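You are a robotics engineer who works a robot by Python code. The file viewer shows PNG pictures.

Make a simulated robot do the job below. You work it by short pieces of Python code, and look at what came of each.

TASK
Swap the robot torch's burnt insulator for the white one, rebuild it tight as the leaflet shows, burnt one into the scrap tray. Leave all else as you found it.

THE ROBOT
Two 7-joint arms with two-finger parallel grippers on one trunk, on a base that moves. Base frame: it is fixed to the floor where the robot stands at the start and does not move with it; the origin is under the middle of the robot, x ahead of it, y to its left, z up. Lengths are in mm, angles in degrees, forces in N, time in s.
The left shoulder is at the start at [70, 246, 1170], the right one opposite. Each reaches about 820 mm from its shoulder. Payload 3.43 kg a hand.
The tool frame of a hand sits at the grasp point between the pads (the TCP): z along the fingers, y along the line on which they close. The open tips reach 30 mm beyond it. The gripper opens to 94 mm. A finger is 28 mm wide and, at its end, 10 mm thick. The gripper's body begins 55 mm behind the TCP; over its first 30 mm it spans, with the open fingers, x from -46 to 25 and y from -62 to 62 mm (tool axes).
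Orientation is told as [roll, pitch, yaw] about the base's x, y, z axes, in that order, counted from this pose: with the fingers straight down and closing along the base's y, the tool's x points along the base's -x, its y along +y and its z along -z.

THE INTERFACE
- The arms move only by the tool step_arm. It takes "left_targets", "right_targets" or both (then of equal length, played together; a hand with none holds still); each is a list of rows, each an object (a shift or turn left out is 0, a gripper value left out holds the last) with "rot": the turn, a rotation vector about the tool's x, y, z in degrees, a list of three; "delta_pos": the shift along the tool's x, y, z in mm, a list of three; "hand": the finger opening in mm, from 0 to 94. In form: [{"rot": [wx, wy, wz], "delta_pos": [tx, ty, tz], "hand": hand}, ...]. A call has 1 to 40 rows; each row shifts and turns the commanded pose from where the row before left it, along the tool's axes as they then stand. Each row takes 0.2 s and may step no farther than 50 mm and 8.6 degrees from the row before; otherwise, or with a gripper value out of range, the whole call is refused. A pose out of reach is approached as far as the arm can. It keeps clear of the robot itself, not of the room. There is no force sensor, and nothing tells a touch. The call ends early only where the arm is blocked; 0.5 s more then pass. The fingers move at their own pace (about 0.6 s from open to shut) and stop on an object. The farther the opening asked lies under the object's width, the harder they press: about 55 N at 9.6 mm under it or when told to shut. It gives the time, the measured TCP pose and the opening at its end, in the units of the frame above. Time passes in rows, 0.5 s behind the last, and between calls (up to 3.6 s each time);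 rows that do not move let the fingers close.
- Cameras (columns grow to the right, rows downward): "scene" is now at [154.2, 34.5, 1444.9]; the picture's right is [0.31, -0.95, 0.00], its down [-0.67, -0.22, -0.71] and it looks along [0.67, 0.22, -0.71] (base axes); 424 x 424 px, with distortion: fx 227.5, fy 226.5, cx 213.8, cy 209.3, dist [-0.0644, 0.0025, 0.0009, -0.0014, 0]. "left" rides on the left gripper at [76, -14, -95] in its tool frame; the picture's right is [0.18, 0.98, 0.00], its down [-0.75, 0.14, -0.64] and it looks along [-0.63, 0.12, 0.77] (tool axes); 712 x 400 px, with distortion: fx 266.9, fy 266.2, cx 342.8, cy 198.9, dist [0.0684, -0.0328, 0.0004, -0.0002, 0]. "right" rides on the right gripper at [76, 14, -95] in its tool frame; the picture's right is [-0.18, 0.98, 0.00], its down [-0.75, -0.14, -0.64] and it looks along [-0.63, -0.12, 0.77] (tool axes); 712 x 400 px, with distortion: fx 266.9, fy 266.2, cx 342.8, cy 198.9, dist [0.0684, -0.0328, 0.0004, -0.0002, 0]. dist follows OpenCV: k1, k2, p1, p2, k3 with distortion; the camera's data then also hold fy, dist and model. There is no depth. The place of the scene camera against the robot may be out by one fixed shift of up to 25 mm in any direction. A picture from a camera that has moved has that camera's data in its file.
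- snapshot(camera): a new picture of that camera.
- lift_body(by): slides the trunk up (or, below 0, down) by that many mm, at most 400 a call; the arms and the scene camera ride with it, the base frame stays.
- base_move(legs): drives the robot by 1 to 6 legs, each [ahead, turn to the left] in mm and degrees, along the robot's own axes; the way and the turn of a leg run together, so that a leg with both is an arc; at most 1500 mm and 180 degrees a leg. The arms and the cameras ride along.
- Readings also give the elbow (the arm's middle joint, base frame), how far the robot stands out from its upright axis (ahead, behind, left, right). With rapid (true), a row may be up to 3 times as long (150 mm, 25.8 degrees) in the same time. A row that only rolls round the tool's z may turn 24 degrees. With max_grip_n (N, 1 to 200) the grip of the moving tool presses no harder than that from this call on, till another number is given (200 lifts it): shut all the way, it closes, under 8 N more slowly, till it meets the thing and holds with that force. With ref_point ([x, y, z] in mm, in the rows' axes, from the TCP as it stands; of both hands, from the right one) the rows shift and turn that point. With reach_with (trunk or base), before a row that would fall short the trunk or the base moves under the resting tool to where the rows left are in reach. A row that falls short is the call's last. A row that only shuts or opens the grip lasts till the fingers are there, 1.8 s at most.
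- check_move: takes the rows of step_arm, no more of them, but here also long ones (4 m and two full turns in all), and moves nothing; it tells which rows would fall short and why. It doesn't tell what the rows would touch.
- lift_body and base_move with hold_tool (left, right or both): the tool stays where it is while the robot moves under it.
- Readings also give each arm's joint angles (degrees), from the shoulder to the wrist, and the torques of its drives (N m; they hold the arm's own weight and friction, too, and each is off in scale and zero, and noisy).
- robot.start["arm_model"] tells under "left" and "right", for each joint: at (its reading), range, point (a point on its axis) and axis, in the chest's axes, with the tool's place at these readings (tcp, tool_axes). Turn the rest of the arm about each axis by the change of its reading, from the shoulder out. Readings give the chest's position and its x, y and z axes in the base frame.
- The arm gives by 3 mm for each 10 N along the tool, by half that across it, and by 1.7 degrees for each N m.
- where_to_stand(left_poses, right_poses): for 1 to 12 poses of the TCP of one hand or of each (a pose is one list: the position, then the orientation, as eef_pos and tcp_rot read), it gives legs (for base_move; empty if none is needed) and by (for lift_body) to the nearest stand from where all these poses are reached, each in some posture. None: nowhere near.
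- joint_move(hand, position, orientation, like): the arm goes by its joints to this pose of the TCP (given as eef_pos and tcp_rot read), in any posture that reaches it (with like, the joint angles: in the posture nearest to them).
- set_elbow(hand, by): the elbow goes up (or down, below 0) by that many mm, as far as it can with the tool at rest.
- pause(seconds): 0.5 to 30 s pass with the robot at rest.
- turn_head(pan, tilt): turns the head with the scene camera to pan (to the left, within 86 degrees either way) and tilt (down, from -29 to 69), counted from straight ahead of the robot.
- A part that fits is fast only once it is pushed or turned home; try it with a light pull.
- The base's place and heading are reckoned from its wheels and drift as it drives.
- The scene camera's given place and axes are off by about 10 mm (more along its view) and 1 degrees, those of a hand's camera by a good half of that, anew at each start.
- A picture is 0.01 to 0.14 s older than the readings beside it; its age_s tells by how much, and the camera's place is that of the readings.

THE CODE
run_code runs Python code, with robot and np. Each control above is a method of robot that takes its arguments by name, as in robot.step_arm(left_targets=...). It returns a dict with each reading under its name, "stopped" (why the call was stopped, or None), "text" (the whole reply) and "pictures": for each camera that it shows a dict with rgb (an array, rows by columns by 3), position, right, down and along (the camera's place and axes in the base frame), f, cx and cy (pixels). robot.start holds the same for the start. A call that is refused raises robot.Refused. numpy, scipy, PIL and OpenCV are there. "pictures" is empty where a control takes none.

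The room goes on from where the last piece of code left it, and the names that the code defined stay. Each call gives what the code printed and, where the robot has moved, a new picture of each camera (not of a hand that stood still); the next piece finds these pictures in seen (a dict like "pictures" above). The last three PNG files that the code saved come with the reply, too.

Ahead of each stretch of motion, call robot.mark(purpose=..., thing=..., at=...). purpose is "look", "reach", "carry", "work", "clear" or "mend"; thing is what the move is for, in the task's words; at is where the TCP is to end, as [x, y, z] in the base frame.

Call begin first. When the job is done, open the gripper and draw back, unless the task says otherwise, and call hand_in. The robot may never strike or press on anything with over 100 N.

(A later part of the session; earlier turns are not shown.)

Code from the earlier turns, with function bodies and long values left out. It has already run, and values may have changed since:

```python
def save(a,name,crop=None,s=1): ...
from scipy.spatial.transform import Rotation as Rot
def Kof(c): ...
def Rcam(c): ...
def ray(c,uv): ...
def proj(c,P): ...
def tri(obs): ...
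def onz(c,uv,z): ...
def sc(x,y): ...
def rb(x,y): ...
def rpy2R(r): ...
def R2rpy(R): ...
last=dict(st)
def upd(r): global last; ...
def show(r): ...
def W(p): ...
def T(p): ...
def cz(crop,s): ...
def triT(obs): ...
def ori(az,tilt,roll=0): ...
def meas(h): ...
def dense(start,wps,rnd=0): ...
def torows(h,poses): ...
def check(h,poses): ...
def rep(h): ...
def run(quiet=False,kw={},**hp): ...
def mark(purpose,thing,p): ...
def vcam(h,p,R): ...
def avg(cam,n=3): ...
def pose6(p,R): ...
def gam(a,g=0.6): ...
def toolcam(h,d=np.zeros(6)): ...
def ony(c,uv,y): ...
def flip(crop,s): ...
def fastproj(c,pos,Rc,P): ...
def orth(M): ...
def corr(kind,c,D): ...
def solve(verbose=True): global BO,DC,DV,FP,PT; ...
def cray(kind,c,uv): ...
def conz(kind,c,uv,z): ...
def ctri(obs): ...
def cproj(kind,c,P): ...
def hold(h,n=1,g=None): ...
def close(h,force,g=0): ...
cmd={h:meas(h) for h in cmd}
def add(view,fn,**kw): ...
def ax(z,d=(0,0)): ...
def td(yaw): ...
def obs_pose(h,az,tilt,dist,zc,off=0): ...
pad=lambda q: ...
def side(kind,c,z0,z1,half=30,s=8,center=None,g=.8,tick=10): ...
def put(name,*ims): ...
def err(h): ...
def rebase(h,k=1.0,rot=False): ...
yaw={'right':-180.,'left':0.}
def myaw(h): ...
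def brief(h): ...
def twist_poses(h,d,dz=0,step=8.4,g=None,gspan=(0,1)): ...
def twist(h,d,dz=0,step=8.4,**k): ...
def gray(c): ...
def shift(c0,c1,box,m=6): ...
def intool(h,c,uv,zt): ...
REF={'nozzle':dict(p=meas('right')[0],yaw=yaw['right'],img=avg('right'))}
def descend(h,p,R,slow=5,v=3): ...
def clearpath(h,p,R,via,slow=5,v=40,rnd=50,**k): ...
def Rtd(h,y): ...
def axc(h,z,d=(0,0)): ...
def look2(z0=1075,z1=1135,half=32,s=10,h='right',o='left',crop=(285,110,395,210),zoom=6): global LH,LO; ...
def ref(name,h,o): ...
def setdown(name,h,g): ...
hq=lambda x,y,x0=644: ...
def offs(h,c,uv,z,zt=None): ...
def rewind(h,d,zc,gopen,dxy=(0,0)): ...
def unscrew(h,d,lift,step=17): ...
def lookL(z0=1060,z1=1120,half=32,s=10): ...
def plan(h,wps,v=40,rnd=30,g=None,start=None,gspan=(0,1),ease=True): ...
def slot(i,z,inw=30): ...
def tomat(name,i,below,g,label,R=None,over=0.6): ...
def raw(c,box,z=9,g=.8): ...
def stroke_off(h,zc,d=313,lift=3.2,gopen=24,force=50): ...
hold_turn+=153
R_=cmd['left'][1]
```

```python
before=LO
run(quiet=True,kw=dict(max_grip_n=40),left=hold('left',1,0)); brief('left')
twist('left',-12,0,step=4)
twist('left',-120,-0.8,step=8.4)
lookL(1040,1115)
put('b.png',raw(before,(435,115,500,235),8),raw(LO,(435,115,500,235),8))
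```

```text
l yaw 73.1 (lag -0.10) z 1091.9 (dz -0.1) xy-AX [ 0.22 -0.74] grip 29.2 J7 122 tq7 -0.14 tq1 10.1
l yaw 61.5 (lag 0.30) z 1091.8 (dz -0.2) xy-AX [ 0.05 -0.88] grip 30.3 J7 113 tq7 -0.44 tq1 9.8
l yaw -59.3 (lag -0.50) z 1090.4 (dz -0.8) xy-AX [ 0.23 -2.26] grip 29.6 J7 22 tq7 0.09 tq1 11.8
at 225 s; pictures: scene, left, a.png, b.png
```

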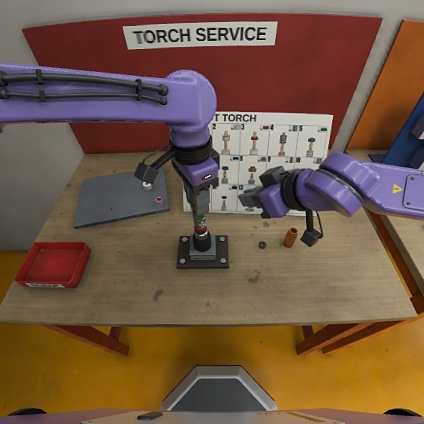

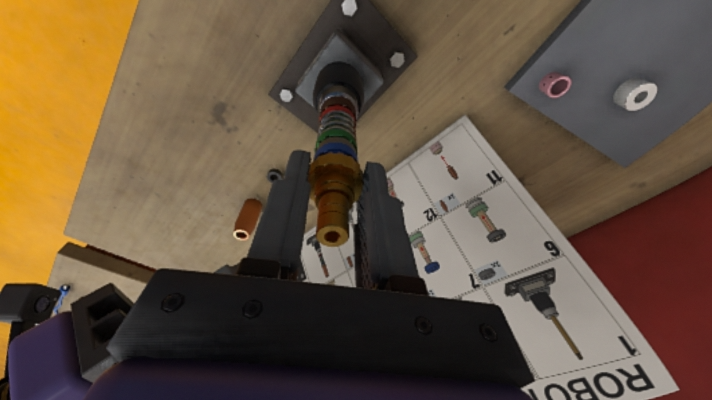

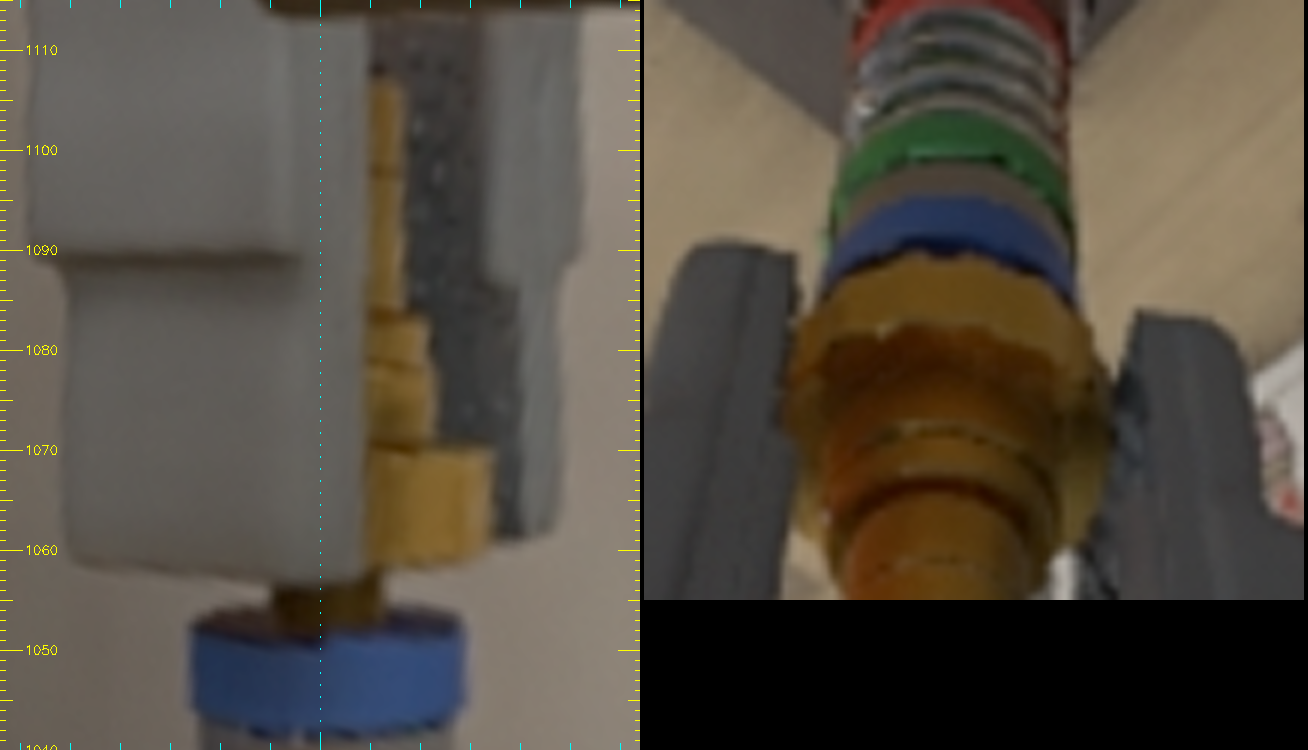

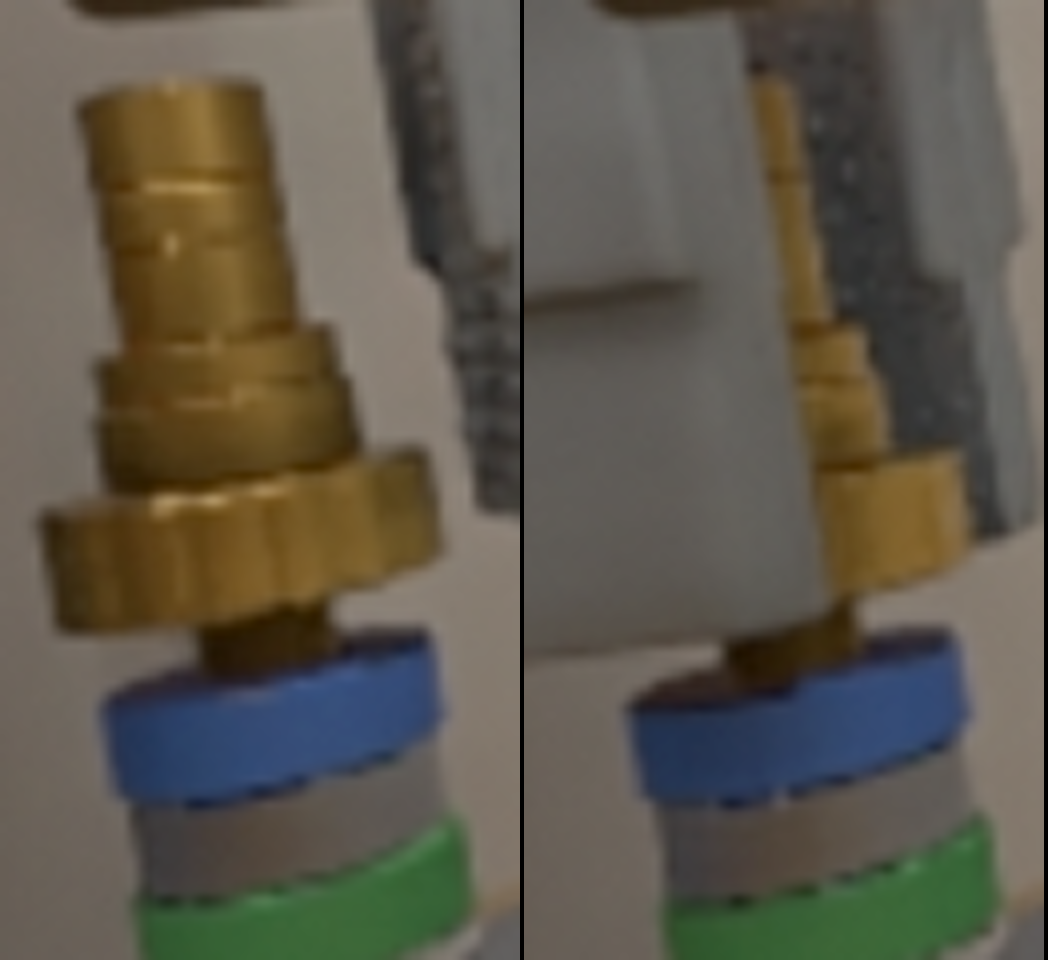

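```python
after=avg('right',8)
def prof(c,x0,x1,z0=1036,z1=1112):
    im=side('right',c,z0,z1,32,20,g=1).astype(float); return im[:,int((x0+32)*20):int((x1+32)*20)].mean(1)
import matplotlib; matplotlib.use('Agg'); import matplotlib.pyplot as plt
fig,axs=plt.subplots(3,1,figsize=(14,9))
zs=1112-(np.arange(76*20)+.5)/20
for a_,(x0,x1) in zip(axs,[(5.5,7),(8.8,10),(11.5,13.5)]):
    for c,l in ((before,'before'),(after,'after')):
        pr_=prof(c,x0,x1); a_.plot(zs,pr_[:,0]-pr_[:,2],label=l)
    a_.legend();a_.grid();a_.set_xticks(range(1036,1113,2))
plt.tight_layout();plt.savefig('a.png',dpi=90)
print(T(before['position']),T(after['position']),shift(before,after,(420,10,480,110)))
put('b.png',raw(REF['pink']['upo'],(445,160,495,200),12),raw(before,(445,166,495,206),12))
```

```text
Traceback (most recent call last):
  File "code81", line 5, in <module>
    import matplotlib; matplotlib.use('Agg'); import matplotlib.pyplot as plt
    ^^^^^^^^^^^^^^^^^
ModuleNotFoundError: No module named 'matplotlib'
at 225 s; pictures: none, as the robot has not moved
```

```python
A=side('right',before,1036,1112,32,14,g=.8);B=side('right',after,1036,1112,32,14,g=.8)
x0,x1=int(35*14),int(51*14)
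put('a.png',A[:,:70],A[:,x0:x1],B[:,x0:x1],A[:,x0:x1],B[:,x0:x1])
print(T(before['position']),T(after['position']),shift(before,after,(420,10,480,110)))
put('b.png',raw(REF['pink']['upo'],(445,160,495,200),12),raw(before,(445,166,495,206),12))
```

```text
[ 431.273 -154.495 1085.   ] [ 431.181 -154.456 1085.1  ] (-0.25, 0.0, 0.98)
at 225 s; pictures: a.png, b.png
```

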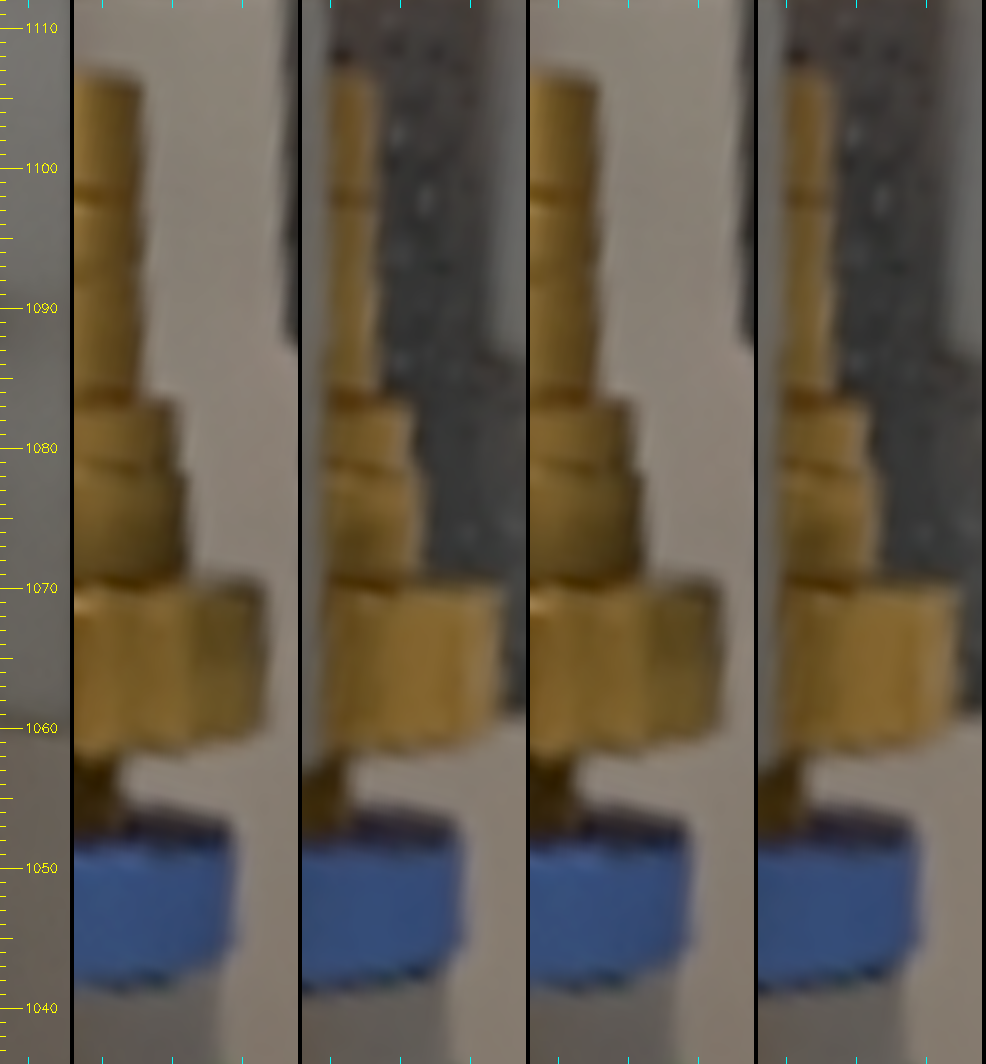

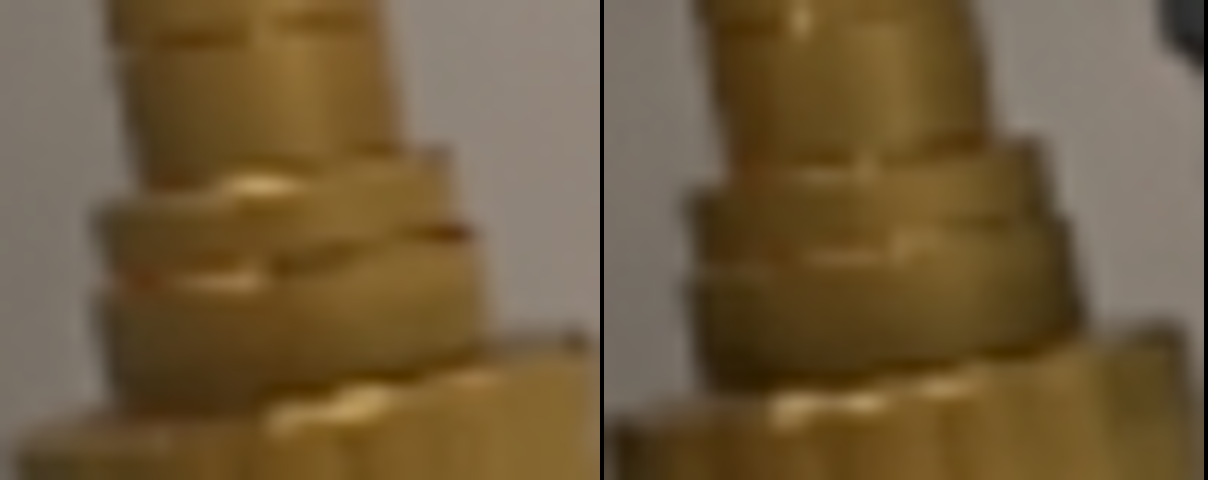

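```python
run(quiet=True,kw=dict(max_grip_n=200),left=hold('left',2,0)); brief('left')
for d in (1.5,1.5,2,3):
    twist('left',-d)
lookL(1040,1115)
```

```text
l yaw -59.6 (lag -0.80) z 1090.4 (dz -0.8) xy-AX [ 0.28 -2.39] grip 29.3 J7 22 tq7 0.07 tq1 11.0
l yaw -60.7 (lag -0.40) z 1090.4 (dz -0.8) xy-AX [ 0.18 -2.13] grip 29.1 J7 21 tq7 -0.03 tq1 11.7
l yaw -61.8 (lag 0.00) z 1090.4 (dz -0.8) xy-AX [ 0.18 -2.13] grip 28.8 J7 20 tq7 -0.23 tq1 11.2
l yaw -63.5 (lag 0.30) z 1090.3 (dz -0.9) xy-AX [ 0.32 -2.3 ] grip 28.7 J7 19 tq7 -0.44 tq1 10.9
l yaw -65.6 (lag 1.20) z 1090.3 (dz -0.9) xy-AX [ 0.43 -2.56] grip 28.7 J7 17 tq7 -0.70 tq1 11.2
at 228 s; pictures: scene, left, a.png
```

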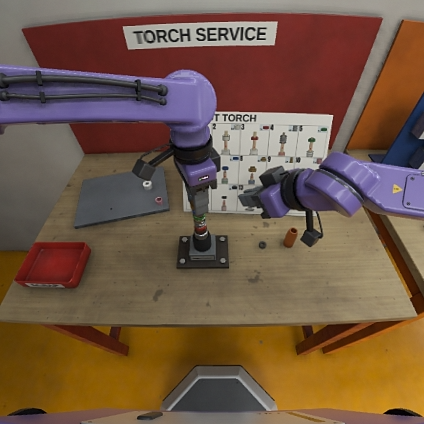

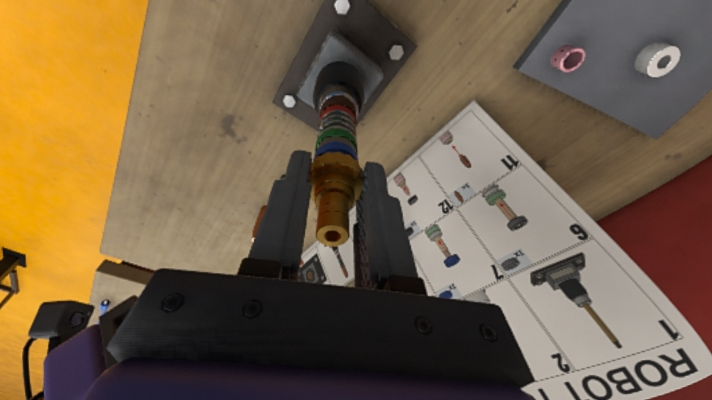

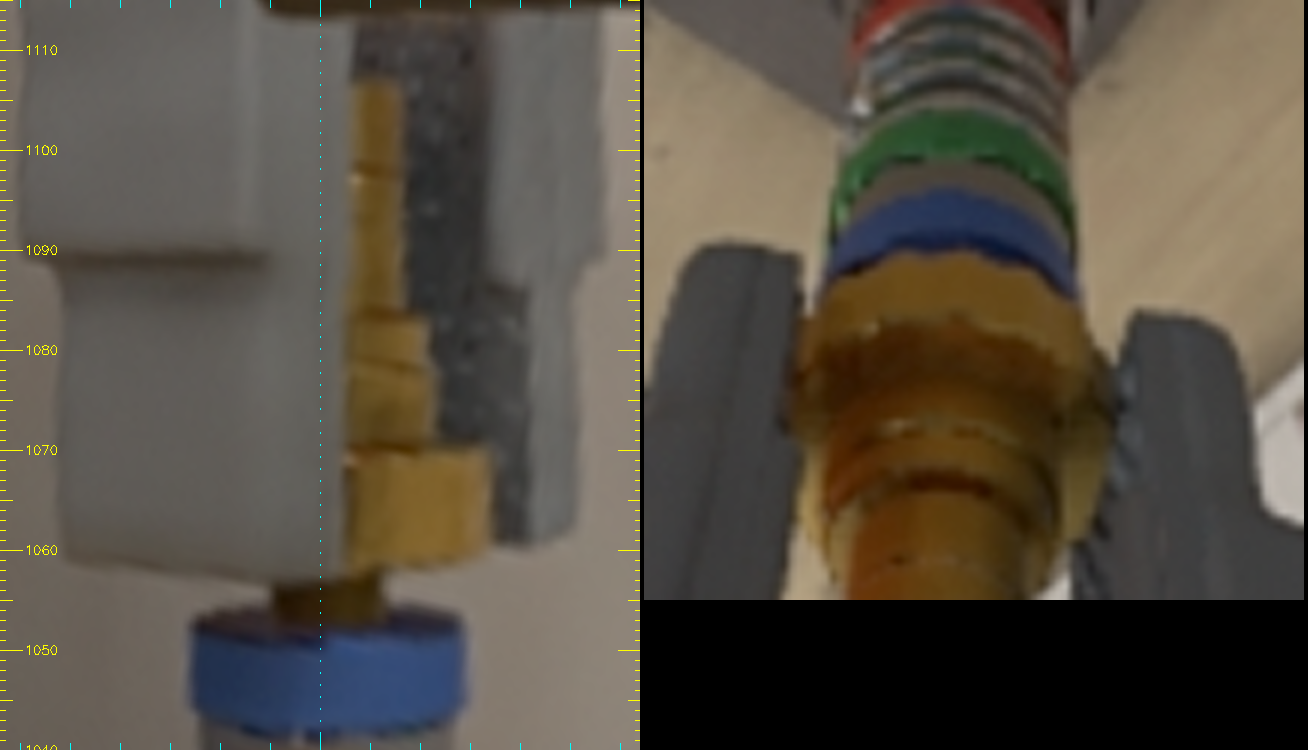

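```python
for d in (2,3,4):
    twist('left',-d)
lookL(1040,1115)
```

```text
l yaw -67.7 (lag 1.10) z 1090.3 (dz -0.9) xy-AX [ 0.38 -2.43] grip 28.7 J7 15 tq7 -0.78 tq1 11.2
l yaw -70.7 (lag 1.10) z 1090.3 (dz -0.9) xy-AX [ 0.38 -2.43] grip 28.8 J7 14 tq7 -0.76 tq1 11.3
l yaw -74.6 (lag 1.20) z 1090.3 (dz -0.9) xy-AX [ 0.38 -2.43] grip 28.8 J7 10 tq7 -0.82 tq1 11.5
at 230 s; pictures: scene, left, a.png
```

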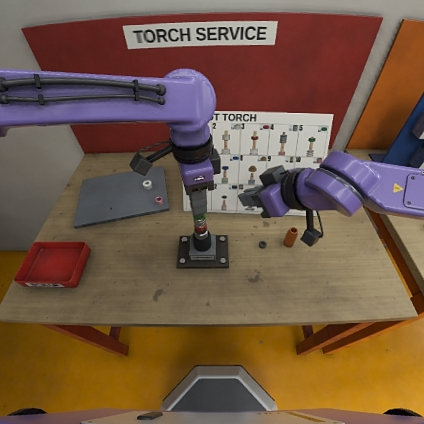

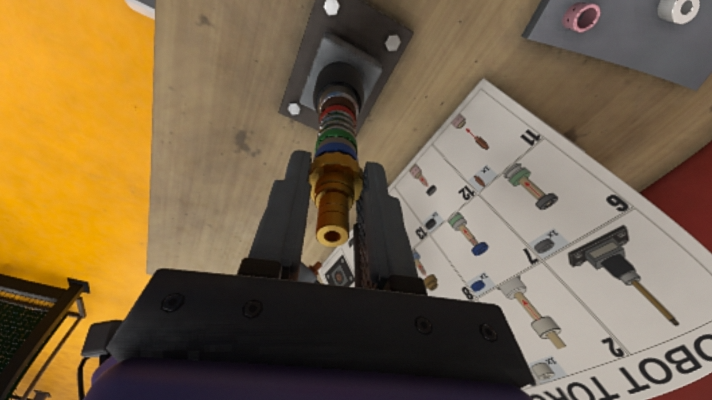

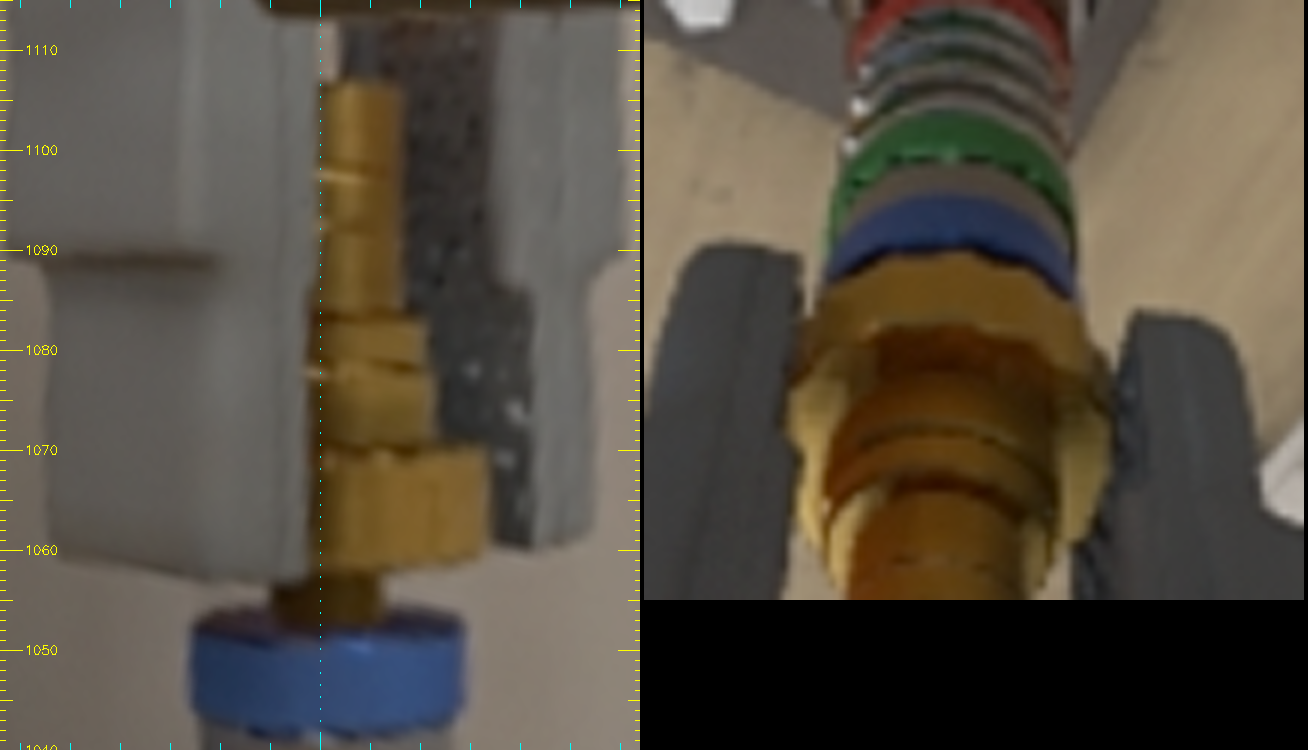

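```python
twist('left',-25,0,step=5)
if last['left_grip_width']<29.3:
    twist('left',-45,-0.2,step=7.5)
lookL(1040,1115)
```

```text
l yaw -101.0 (lag -0.20) z 1090.2 (dz -1.0) xy-AX [ 0.15 -2.45] grip 28.8 J7 -12 tq7 -0.29 tq1 10.4
l yaw -146.0 (lag -0.20) z 1090.0 (dz -1.0) xy-AX [ 0.1  -2.32] grip 28.8 J7 -48 tq7 -0.26 tq1 12.4
at 233 s; pictures: scene, left, a.png
```

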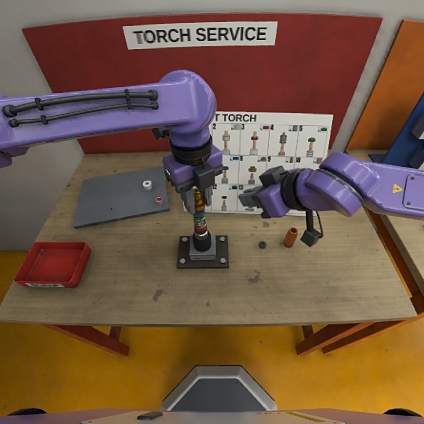

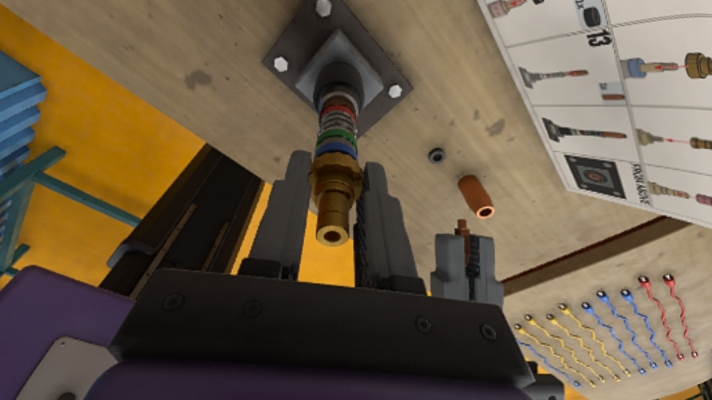

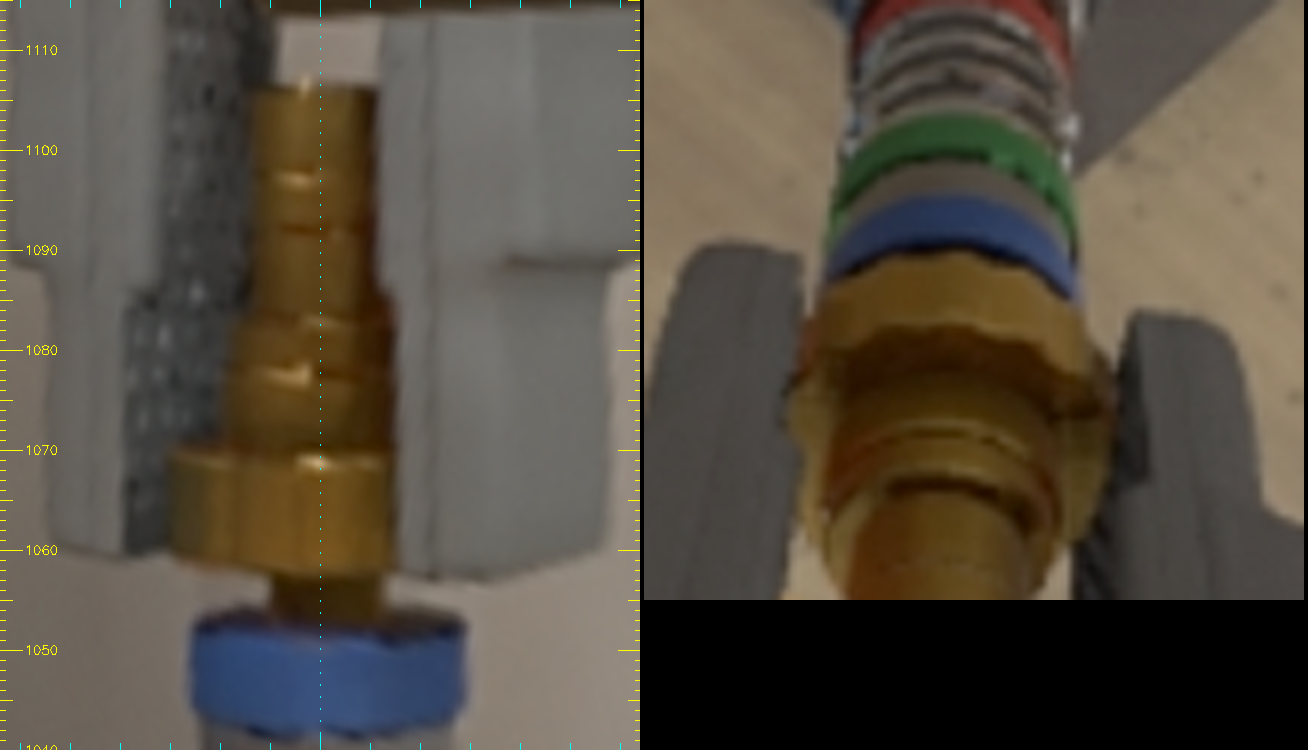

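```python
twist('left',-55,-0.2,step=8)
twist('left',-75,-0.3,step=8)
lookL(1040,1115)
print(yaw)
```

```text
l yaw -200.8 (lag 0.00) z 1089.8 (dz -1.0) xy-AX [-0.58 -2.14] grip 28.8 J7 -94 tq7 -0.24 tq1 12.5
l yaw -276.0 (lag -0.20) z 1089.5 (dz -1.0) xy-AX [-0.41 -1.99] grip 28.8 J7 -157 tq7 -0.27 tq1 13.9
{'right': 12, 'left': -275.8}
at 238 s; pictures: scene, left, a.png
```

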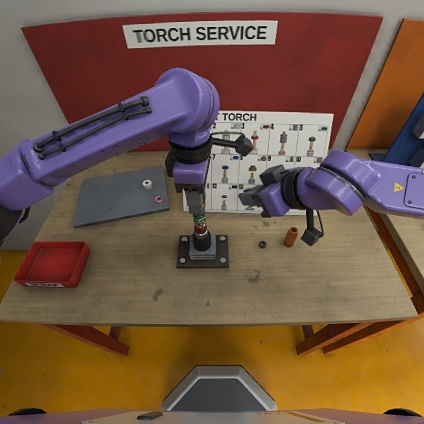

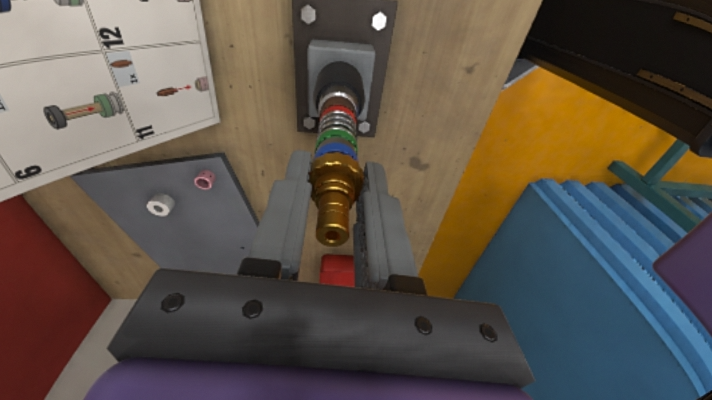

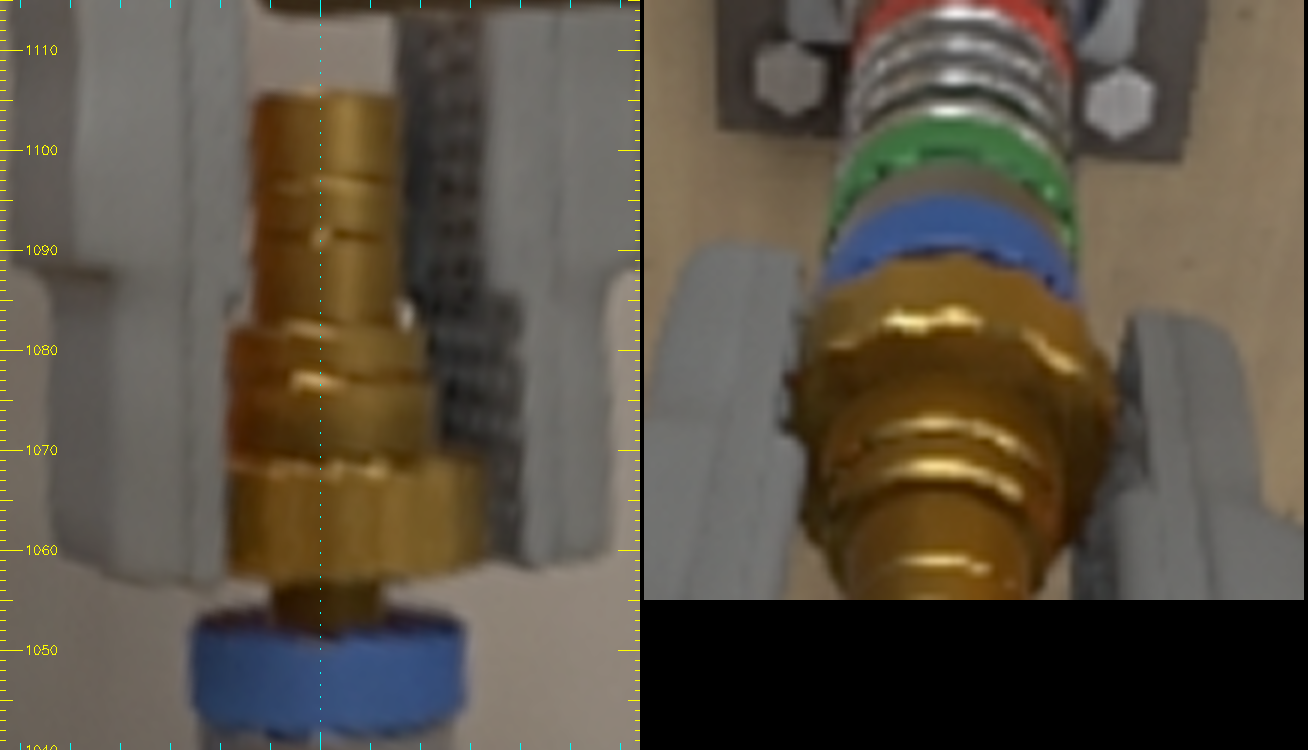

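```python
def screw(h,d,push,step=17):
    "clockwise by d, the feed given in the first row"
    ps=twist_poses(h,-8,-push); p,R,_=ps[-1]; n=int(np.ceil((d-8)/step)) if d>8 else 0
    ps+=[(p,R@Rot.from_euler('z',(d-8)*i/n,degrees=True).as_matrix(),None) for i in range(1,n+1)]
    r=run(quiet=True,**{h:ps}); yaw[h]-=d; brief(h); return r
mark('mend','knurled nut',ax(1088))
rewind('left',360,1089.8,42)
run(quiet=True,left=hold('left',1,0)); brief('left')
screw('left',180,0.7); screw('left',180,0.7)
lookL(1040,1115)
```

```text
l yaw 83.7 (lag -0.50) z 1090.2 (dz 0.4) xy-AX [ 0.72 -0.84] grip 41.7 J7 133 tq7 -0.03 tq1 10.5
l yaw 83.9 (lag -0.30) z 1090.2 (dz 0.4) xy-AX [ 0.78 -0.43] grip 28.9 J7 133 tq7 -0.10 tq1 10.5
l yaw -96.1 (lag -0.30) z 1089.8 (dz 0.7) xy-AX [ 0.15 -1.68] grip 28.8 J7 -5 tq7 -0.21 tq1 12.2
l yaw -276.1 (lag -0.30) z 1089.0 (dz 0.6) xy-AX [ 0.51 -1.08] grip 28.8 J7 -156 tq7 -0.19 tq1 12.6
at 249 s; pictures: scene, a.png
```

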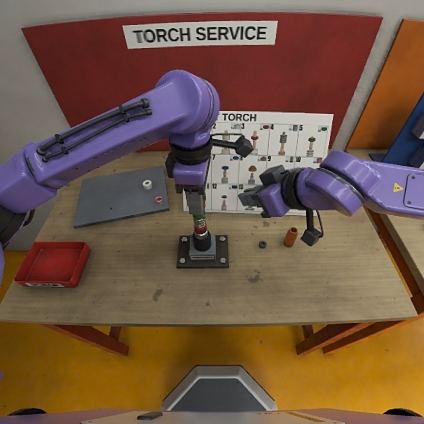

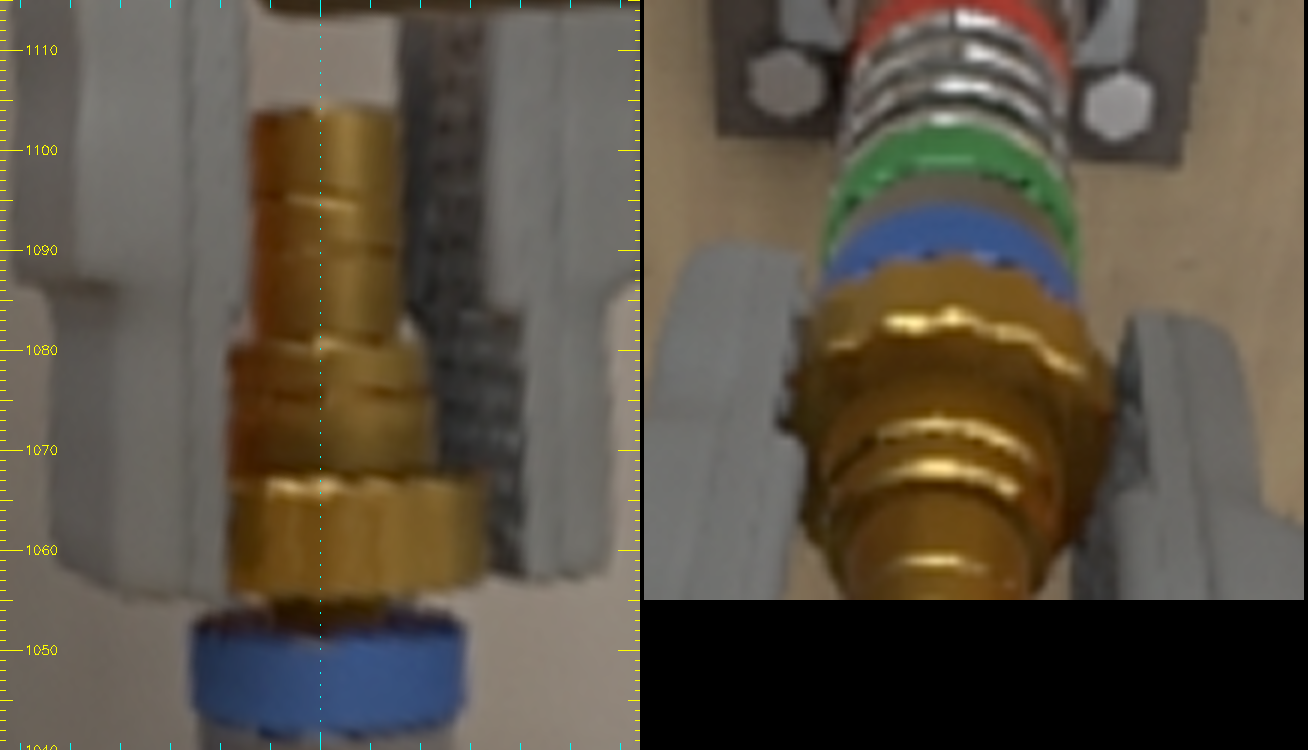

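```python
rewind('left',360,1088.3,42)
run(quiet=True,left=hold('left',1,0)); brief('left')
for i in range(3):
    screw('left',120,0.5)
    if last['left_joint torques'][6]<-0.4: break
lookL(1040,1115)
```

```text
l yaw 83.5 (lag -0.70) z 1089.2 (dz 0.9) xy-AX [ 0.98 -0.74] grip 41.7 J7 133 tq7 -0.03 tq1 10.4
l yaw 83.5 (lag -0.70) z 1089.2 (dz 0.9) xy-AX [ 0.63 -0.8 ] grip 29.1 J7 133 tq7 -0.06 tq1 10.5
l yaw -36.1 (lag -0.30) z 1088.7 (dz 0.9) xy-AX [ 0.57 -1.21] grip 29.1 J7 43 tq7 -0.14 tq1 10.6
l yaw -156.0 (lag -0.20) z 1087.0 (dz -0.3) xy-AX [ 0.07 -1.11] grip 29.1 J7 -55 tq7 -0.21 tq1 11.4
l yaw -276.2 (lag -0.40) z 1086.5 (dz -0.3) xy-AX [ 0.33 -1.  ] grip 29.1 J7 -155 tq7 -0.18 tq1 12.7
at 261 s; pictures: scene, a.png
```

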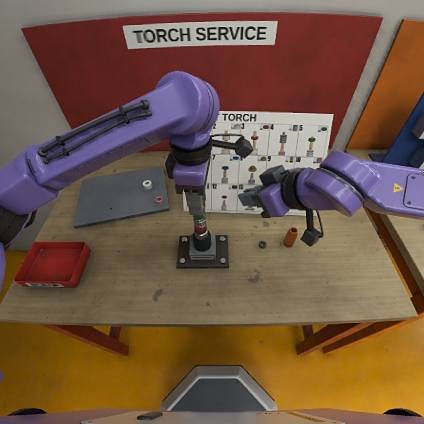

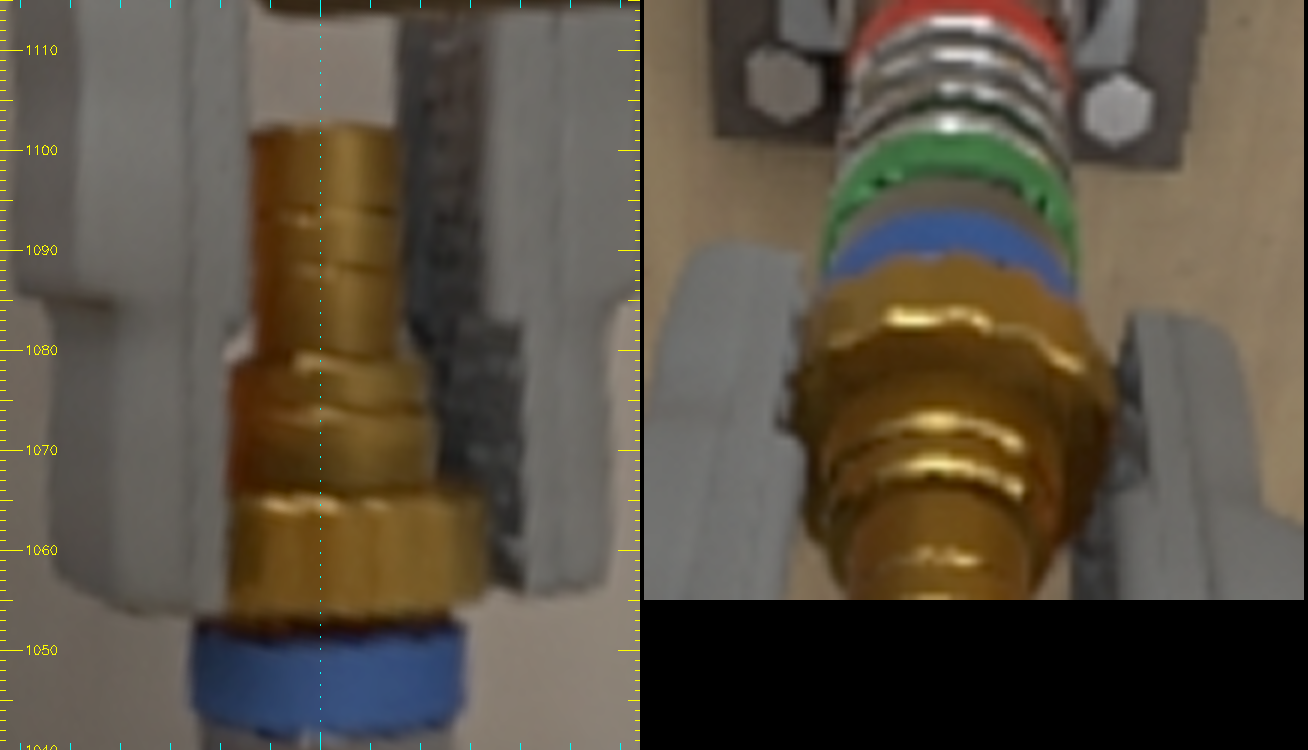

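```python
mid=LO; midh=LH
rewind('left',360,1087.0,42)
run(quiet=True,left=hold('left',1,0)); brief('left')
nut_cw=0
for i in range(8):
    twist('left',-42,-0.17); nut_cw+=42
    if last['left_joint torques'][6]<-0.4: break
lookL(1040,1115); print(nut_cw)
```

```text
l yaw 83.9 (lag -0.30) z 1086.7 (dz -0.3) xy-AX [-0.26 -1.62] grip 41.9 J7 134 tq7 -0.02 tq1 10.7
l yaw 83.9 (lag -0.30) z 1086.7 (dz -0.3) xy-AX [-0.02 -1.83] grip 28.6 J7 134 tq7 -0.01 tq1 10.0
l yaw 41.9 (lag -0.30) z 1086.5 (dz -0.3) xy-AX [ 0.16 -1.91] grip 28.6 J7 102 tq7 -0.12 tq1 11.5
l yaw -0.3 (lag -0.50) z 1085.9 (dz -0.8) xy-AX [ 1.66 -0.15] grip 28.6 J7 70 tq7 -0.19 tq1 12.1
l yaw -42.2 (lag -0.40) z 1085.7 (dz -0.8) xy-AX [ 1.55 -0.43] grip 28.6 J7 38 tq7 -0.14 tq1 13.0
l yaw -84.3 (lag -0.50) z 1085.5 (dz -0.8) xy-AX [ 1.38 -0.58] grip 28.6 J7 5 tq7 -0.24 tq1 14.4
l yaw -126.4 (lag -0.60) z 1085.6 (dz -0.5) xy-AX [ 0.97 -2.57] grip 28.6 J7 -30 tq7 -0.10 tq1 14.8
l yaw -168.1 (lag -0.30) z 1085.4 (dz -0.6) xy-AX [ 0.82 -2.4 ] grip 28.6 J7 -64 tq7 -0.15 tq1 14.4
l yaw -210.4 (lag -0.60) z 1085.2 (dz -0.6) xy-AX [ 0.94 -2.13] grip 29.1 J7 -101 tq7 -0.11 tq1 15.1
l yaw -252.4 (lag -0.60) z 1084.8 (dz -0.8) xy-AX [ 0.29 -0.33] grip 29.1 J7 -136 tq7 -0.11 tq1 15.3
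336
at 279 s; pictures: scene, left, a.png
```

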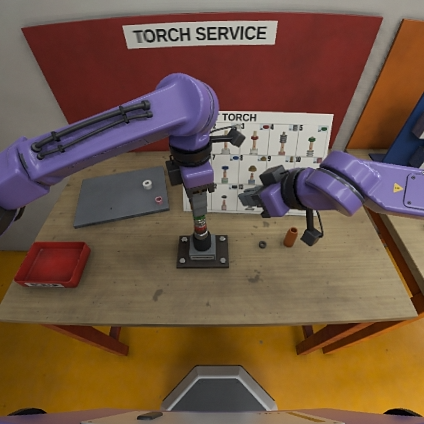

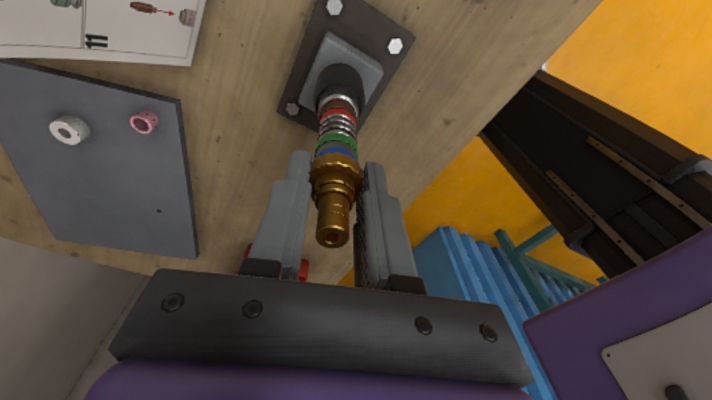

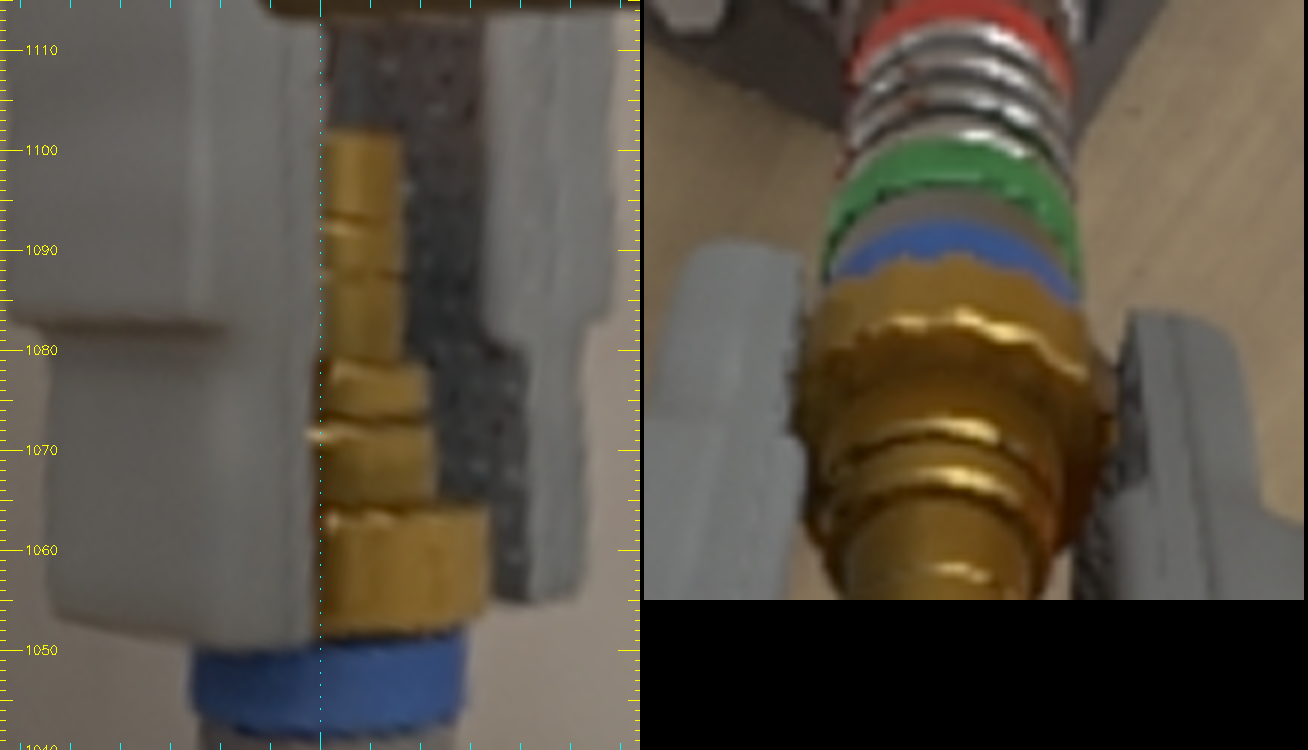

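```python
nut_home=LO
R_=cmd['left'][1]
mark('work','tip holder',ax(1118))
run(quiet=True,left=hold('left',1,42)+plan('left',[(axc('left',1113.2),R_)],v=14,g=24,gspan=(.85,1)))
run(quiet=True,kw=dict(max_grip_n=200),left=hold('left',1,0)); brief('left'); ref('holder0','left','right')
twist('left',2,0)
unscrew('left',324,3.2); hold_turn=326
lookL(1040,1115)
```

```text
l yaw -252.5 (lag -0.70) z 1114.3 (dz 1.1) xy-AX [ 0.65 -0.49] grip 14.3 J7 -136 tq7 -0.11 tq1 11.9
l yaw -250.8 (lag -1.00) z 1114.3 (dz 1.1) xy-AX [ 0.65 -0.49] grip 14.3 J7 -134 tq7 0.05 tq1 12.6
l yaw 73.6 (lag -0.60) z 1116.0 (dz -0.4) xy-AX [ 1.05 -1.09] grip 14.2 J7 126 tq7 -0.03 tq1 11.6
at 287 s; pictures: scene, left, a.png
```

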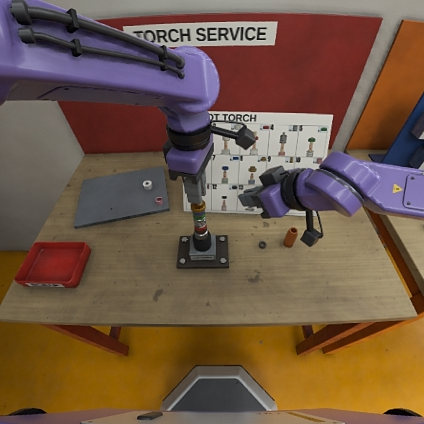

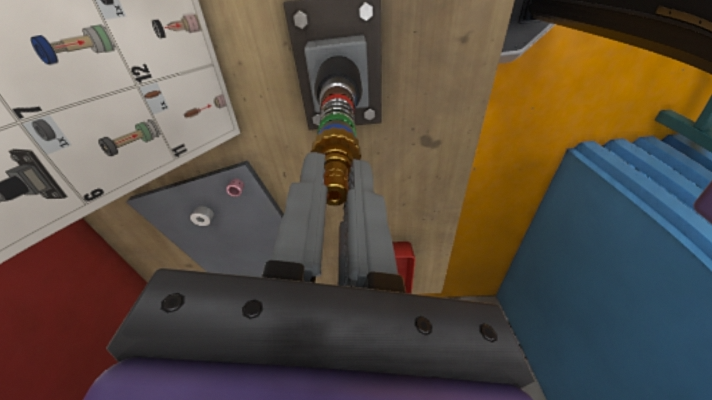

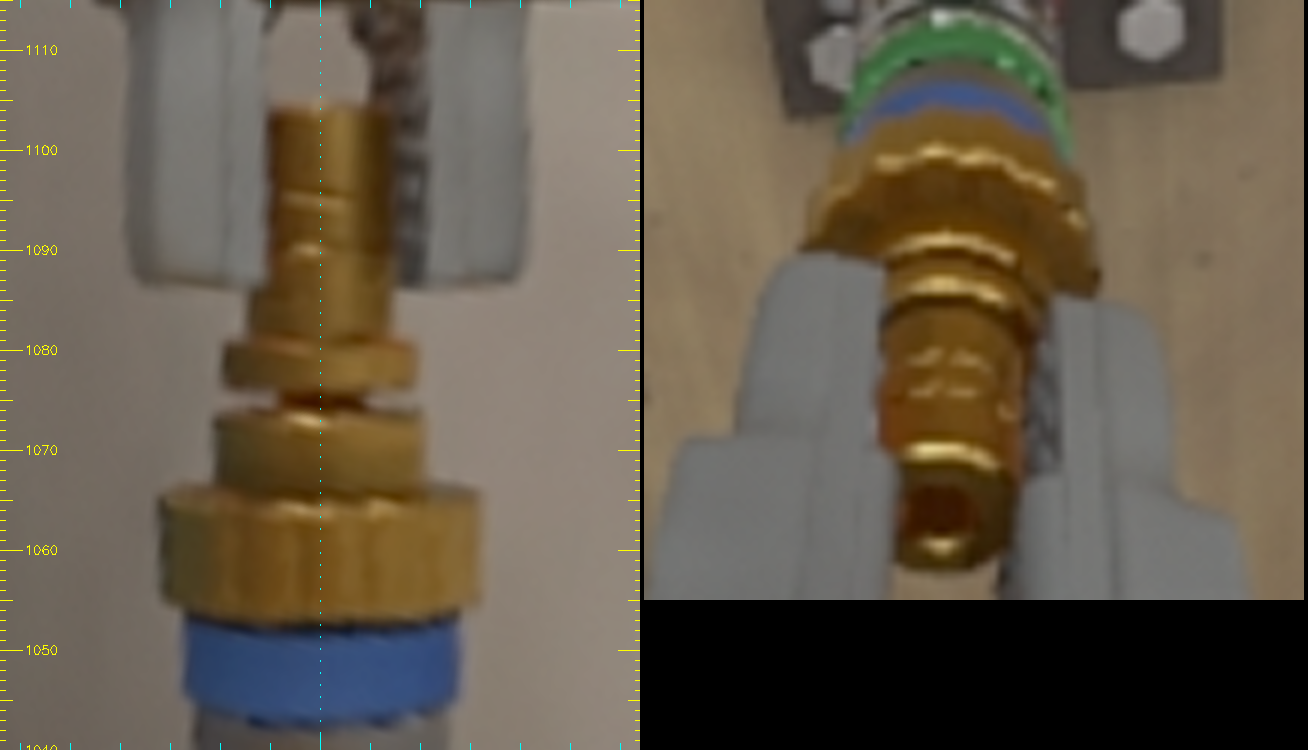

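```python
zc=1114.3
for k in range(2):
    stroke_off('left',zc,d=345,lift=3.4,force=200); hold_turn+=345; zc+=1.4
lookL(1040,1115); print(hold_turn)
```

```text
l yaw -271.5 (lag -0.70) z 1115.2 (dz 0.9) xy-AX [-0.17 -1.66] grip 23.9 J7 -148 tq7 -0.08 tq1 12.7
l yaw -271.7 (lag -0.90) z 1115.8 (dz 1.5) xy-AX [-0.16 -1.12] grip 13.6 J7 -148 tq7 -0.04 tq1 13.5
l yaw 73.6 (lag -0.60) z 1117.6 (dz -0.1) xy-AX [-0.15 -1.88] grip 13.5 J7 125 tq7 -0.05 tq1 12.8
l yaw -271.4 (lag -0.60) z 1116.8 (dz 1.1) xy-AX [-0.05 -1.38] grip 23.5 J7 -148 tq7 -0.10 tq1 12.7
l yaw -271.7 (lag -0.90) z 1116.6 (dz 0.9) xy-AX [-0.27 -1.4 ] grip 14.0 J7 -148 tq7 -0.05 tq1 13.1
l yaw 73.6 (lag -0.60) z 1118.4 (dz -0.7) xy-AX [ 1.14 -0.37] grip 13.9 J7 125 tq7 -0.01 tq1 12.1
1016
at 307 s; pictures: scene, a.png
```

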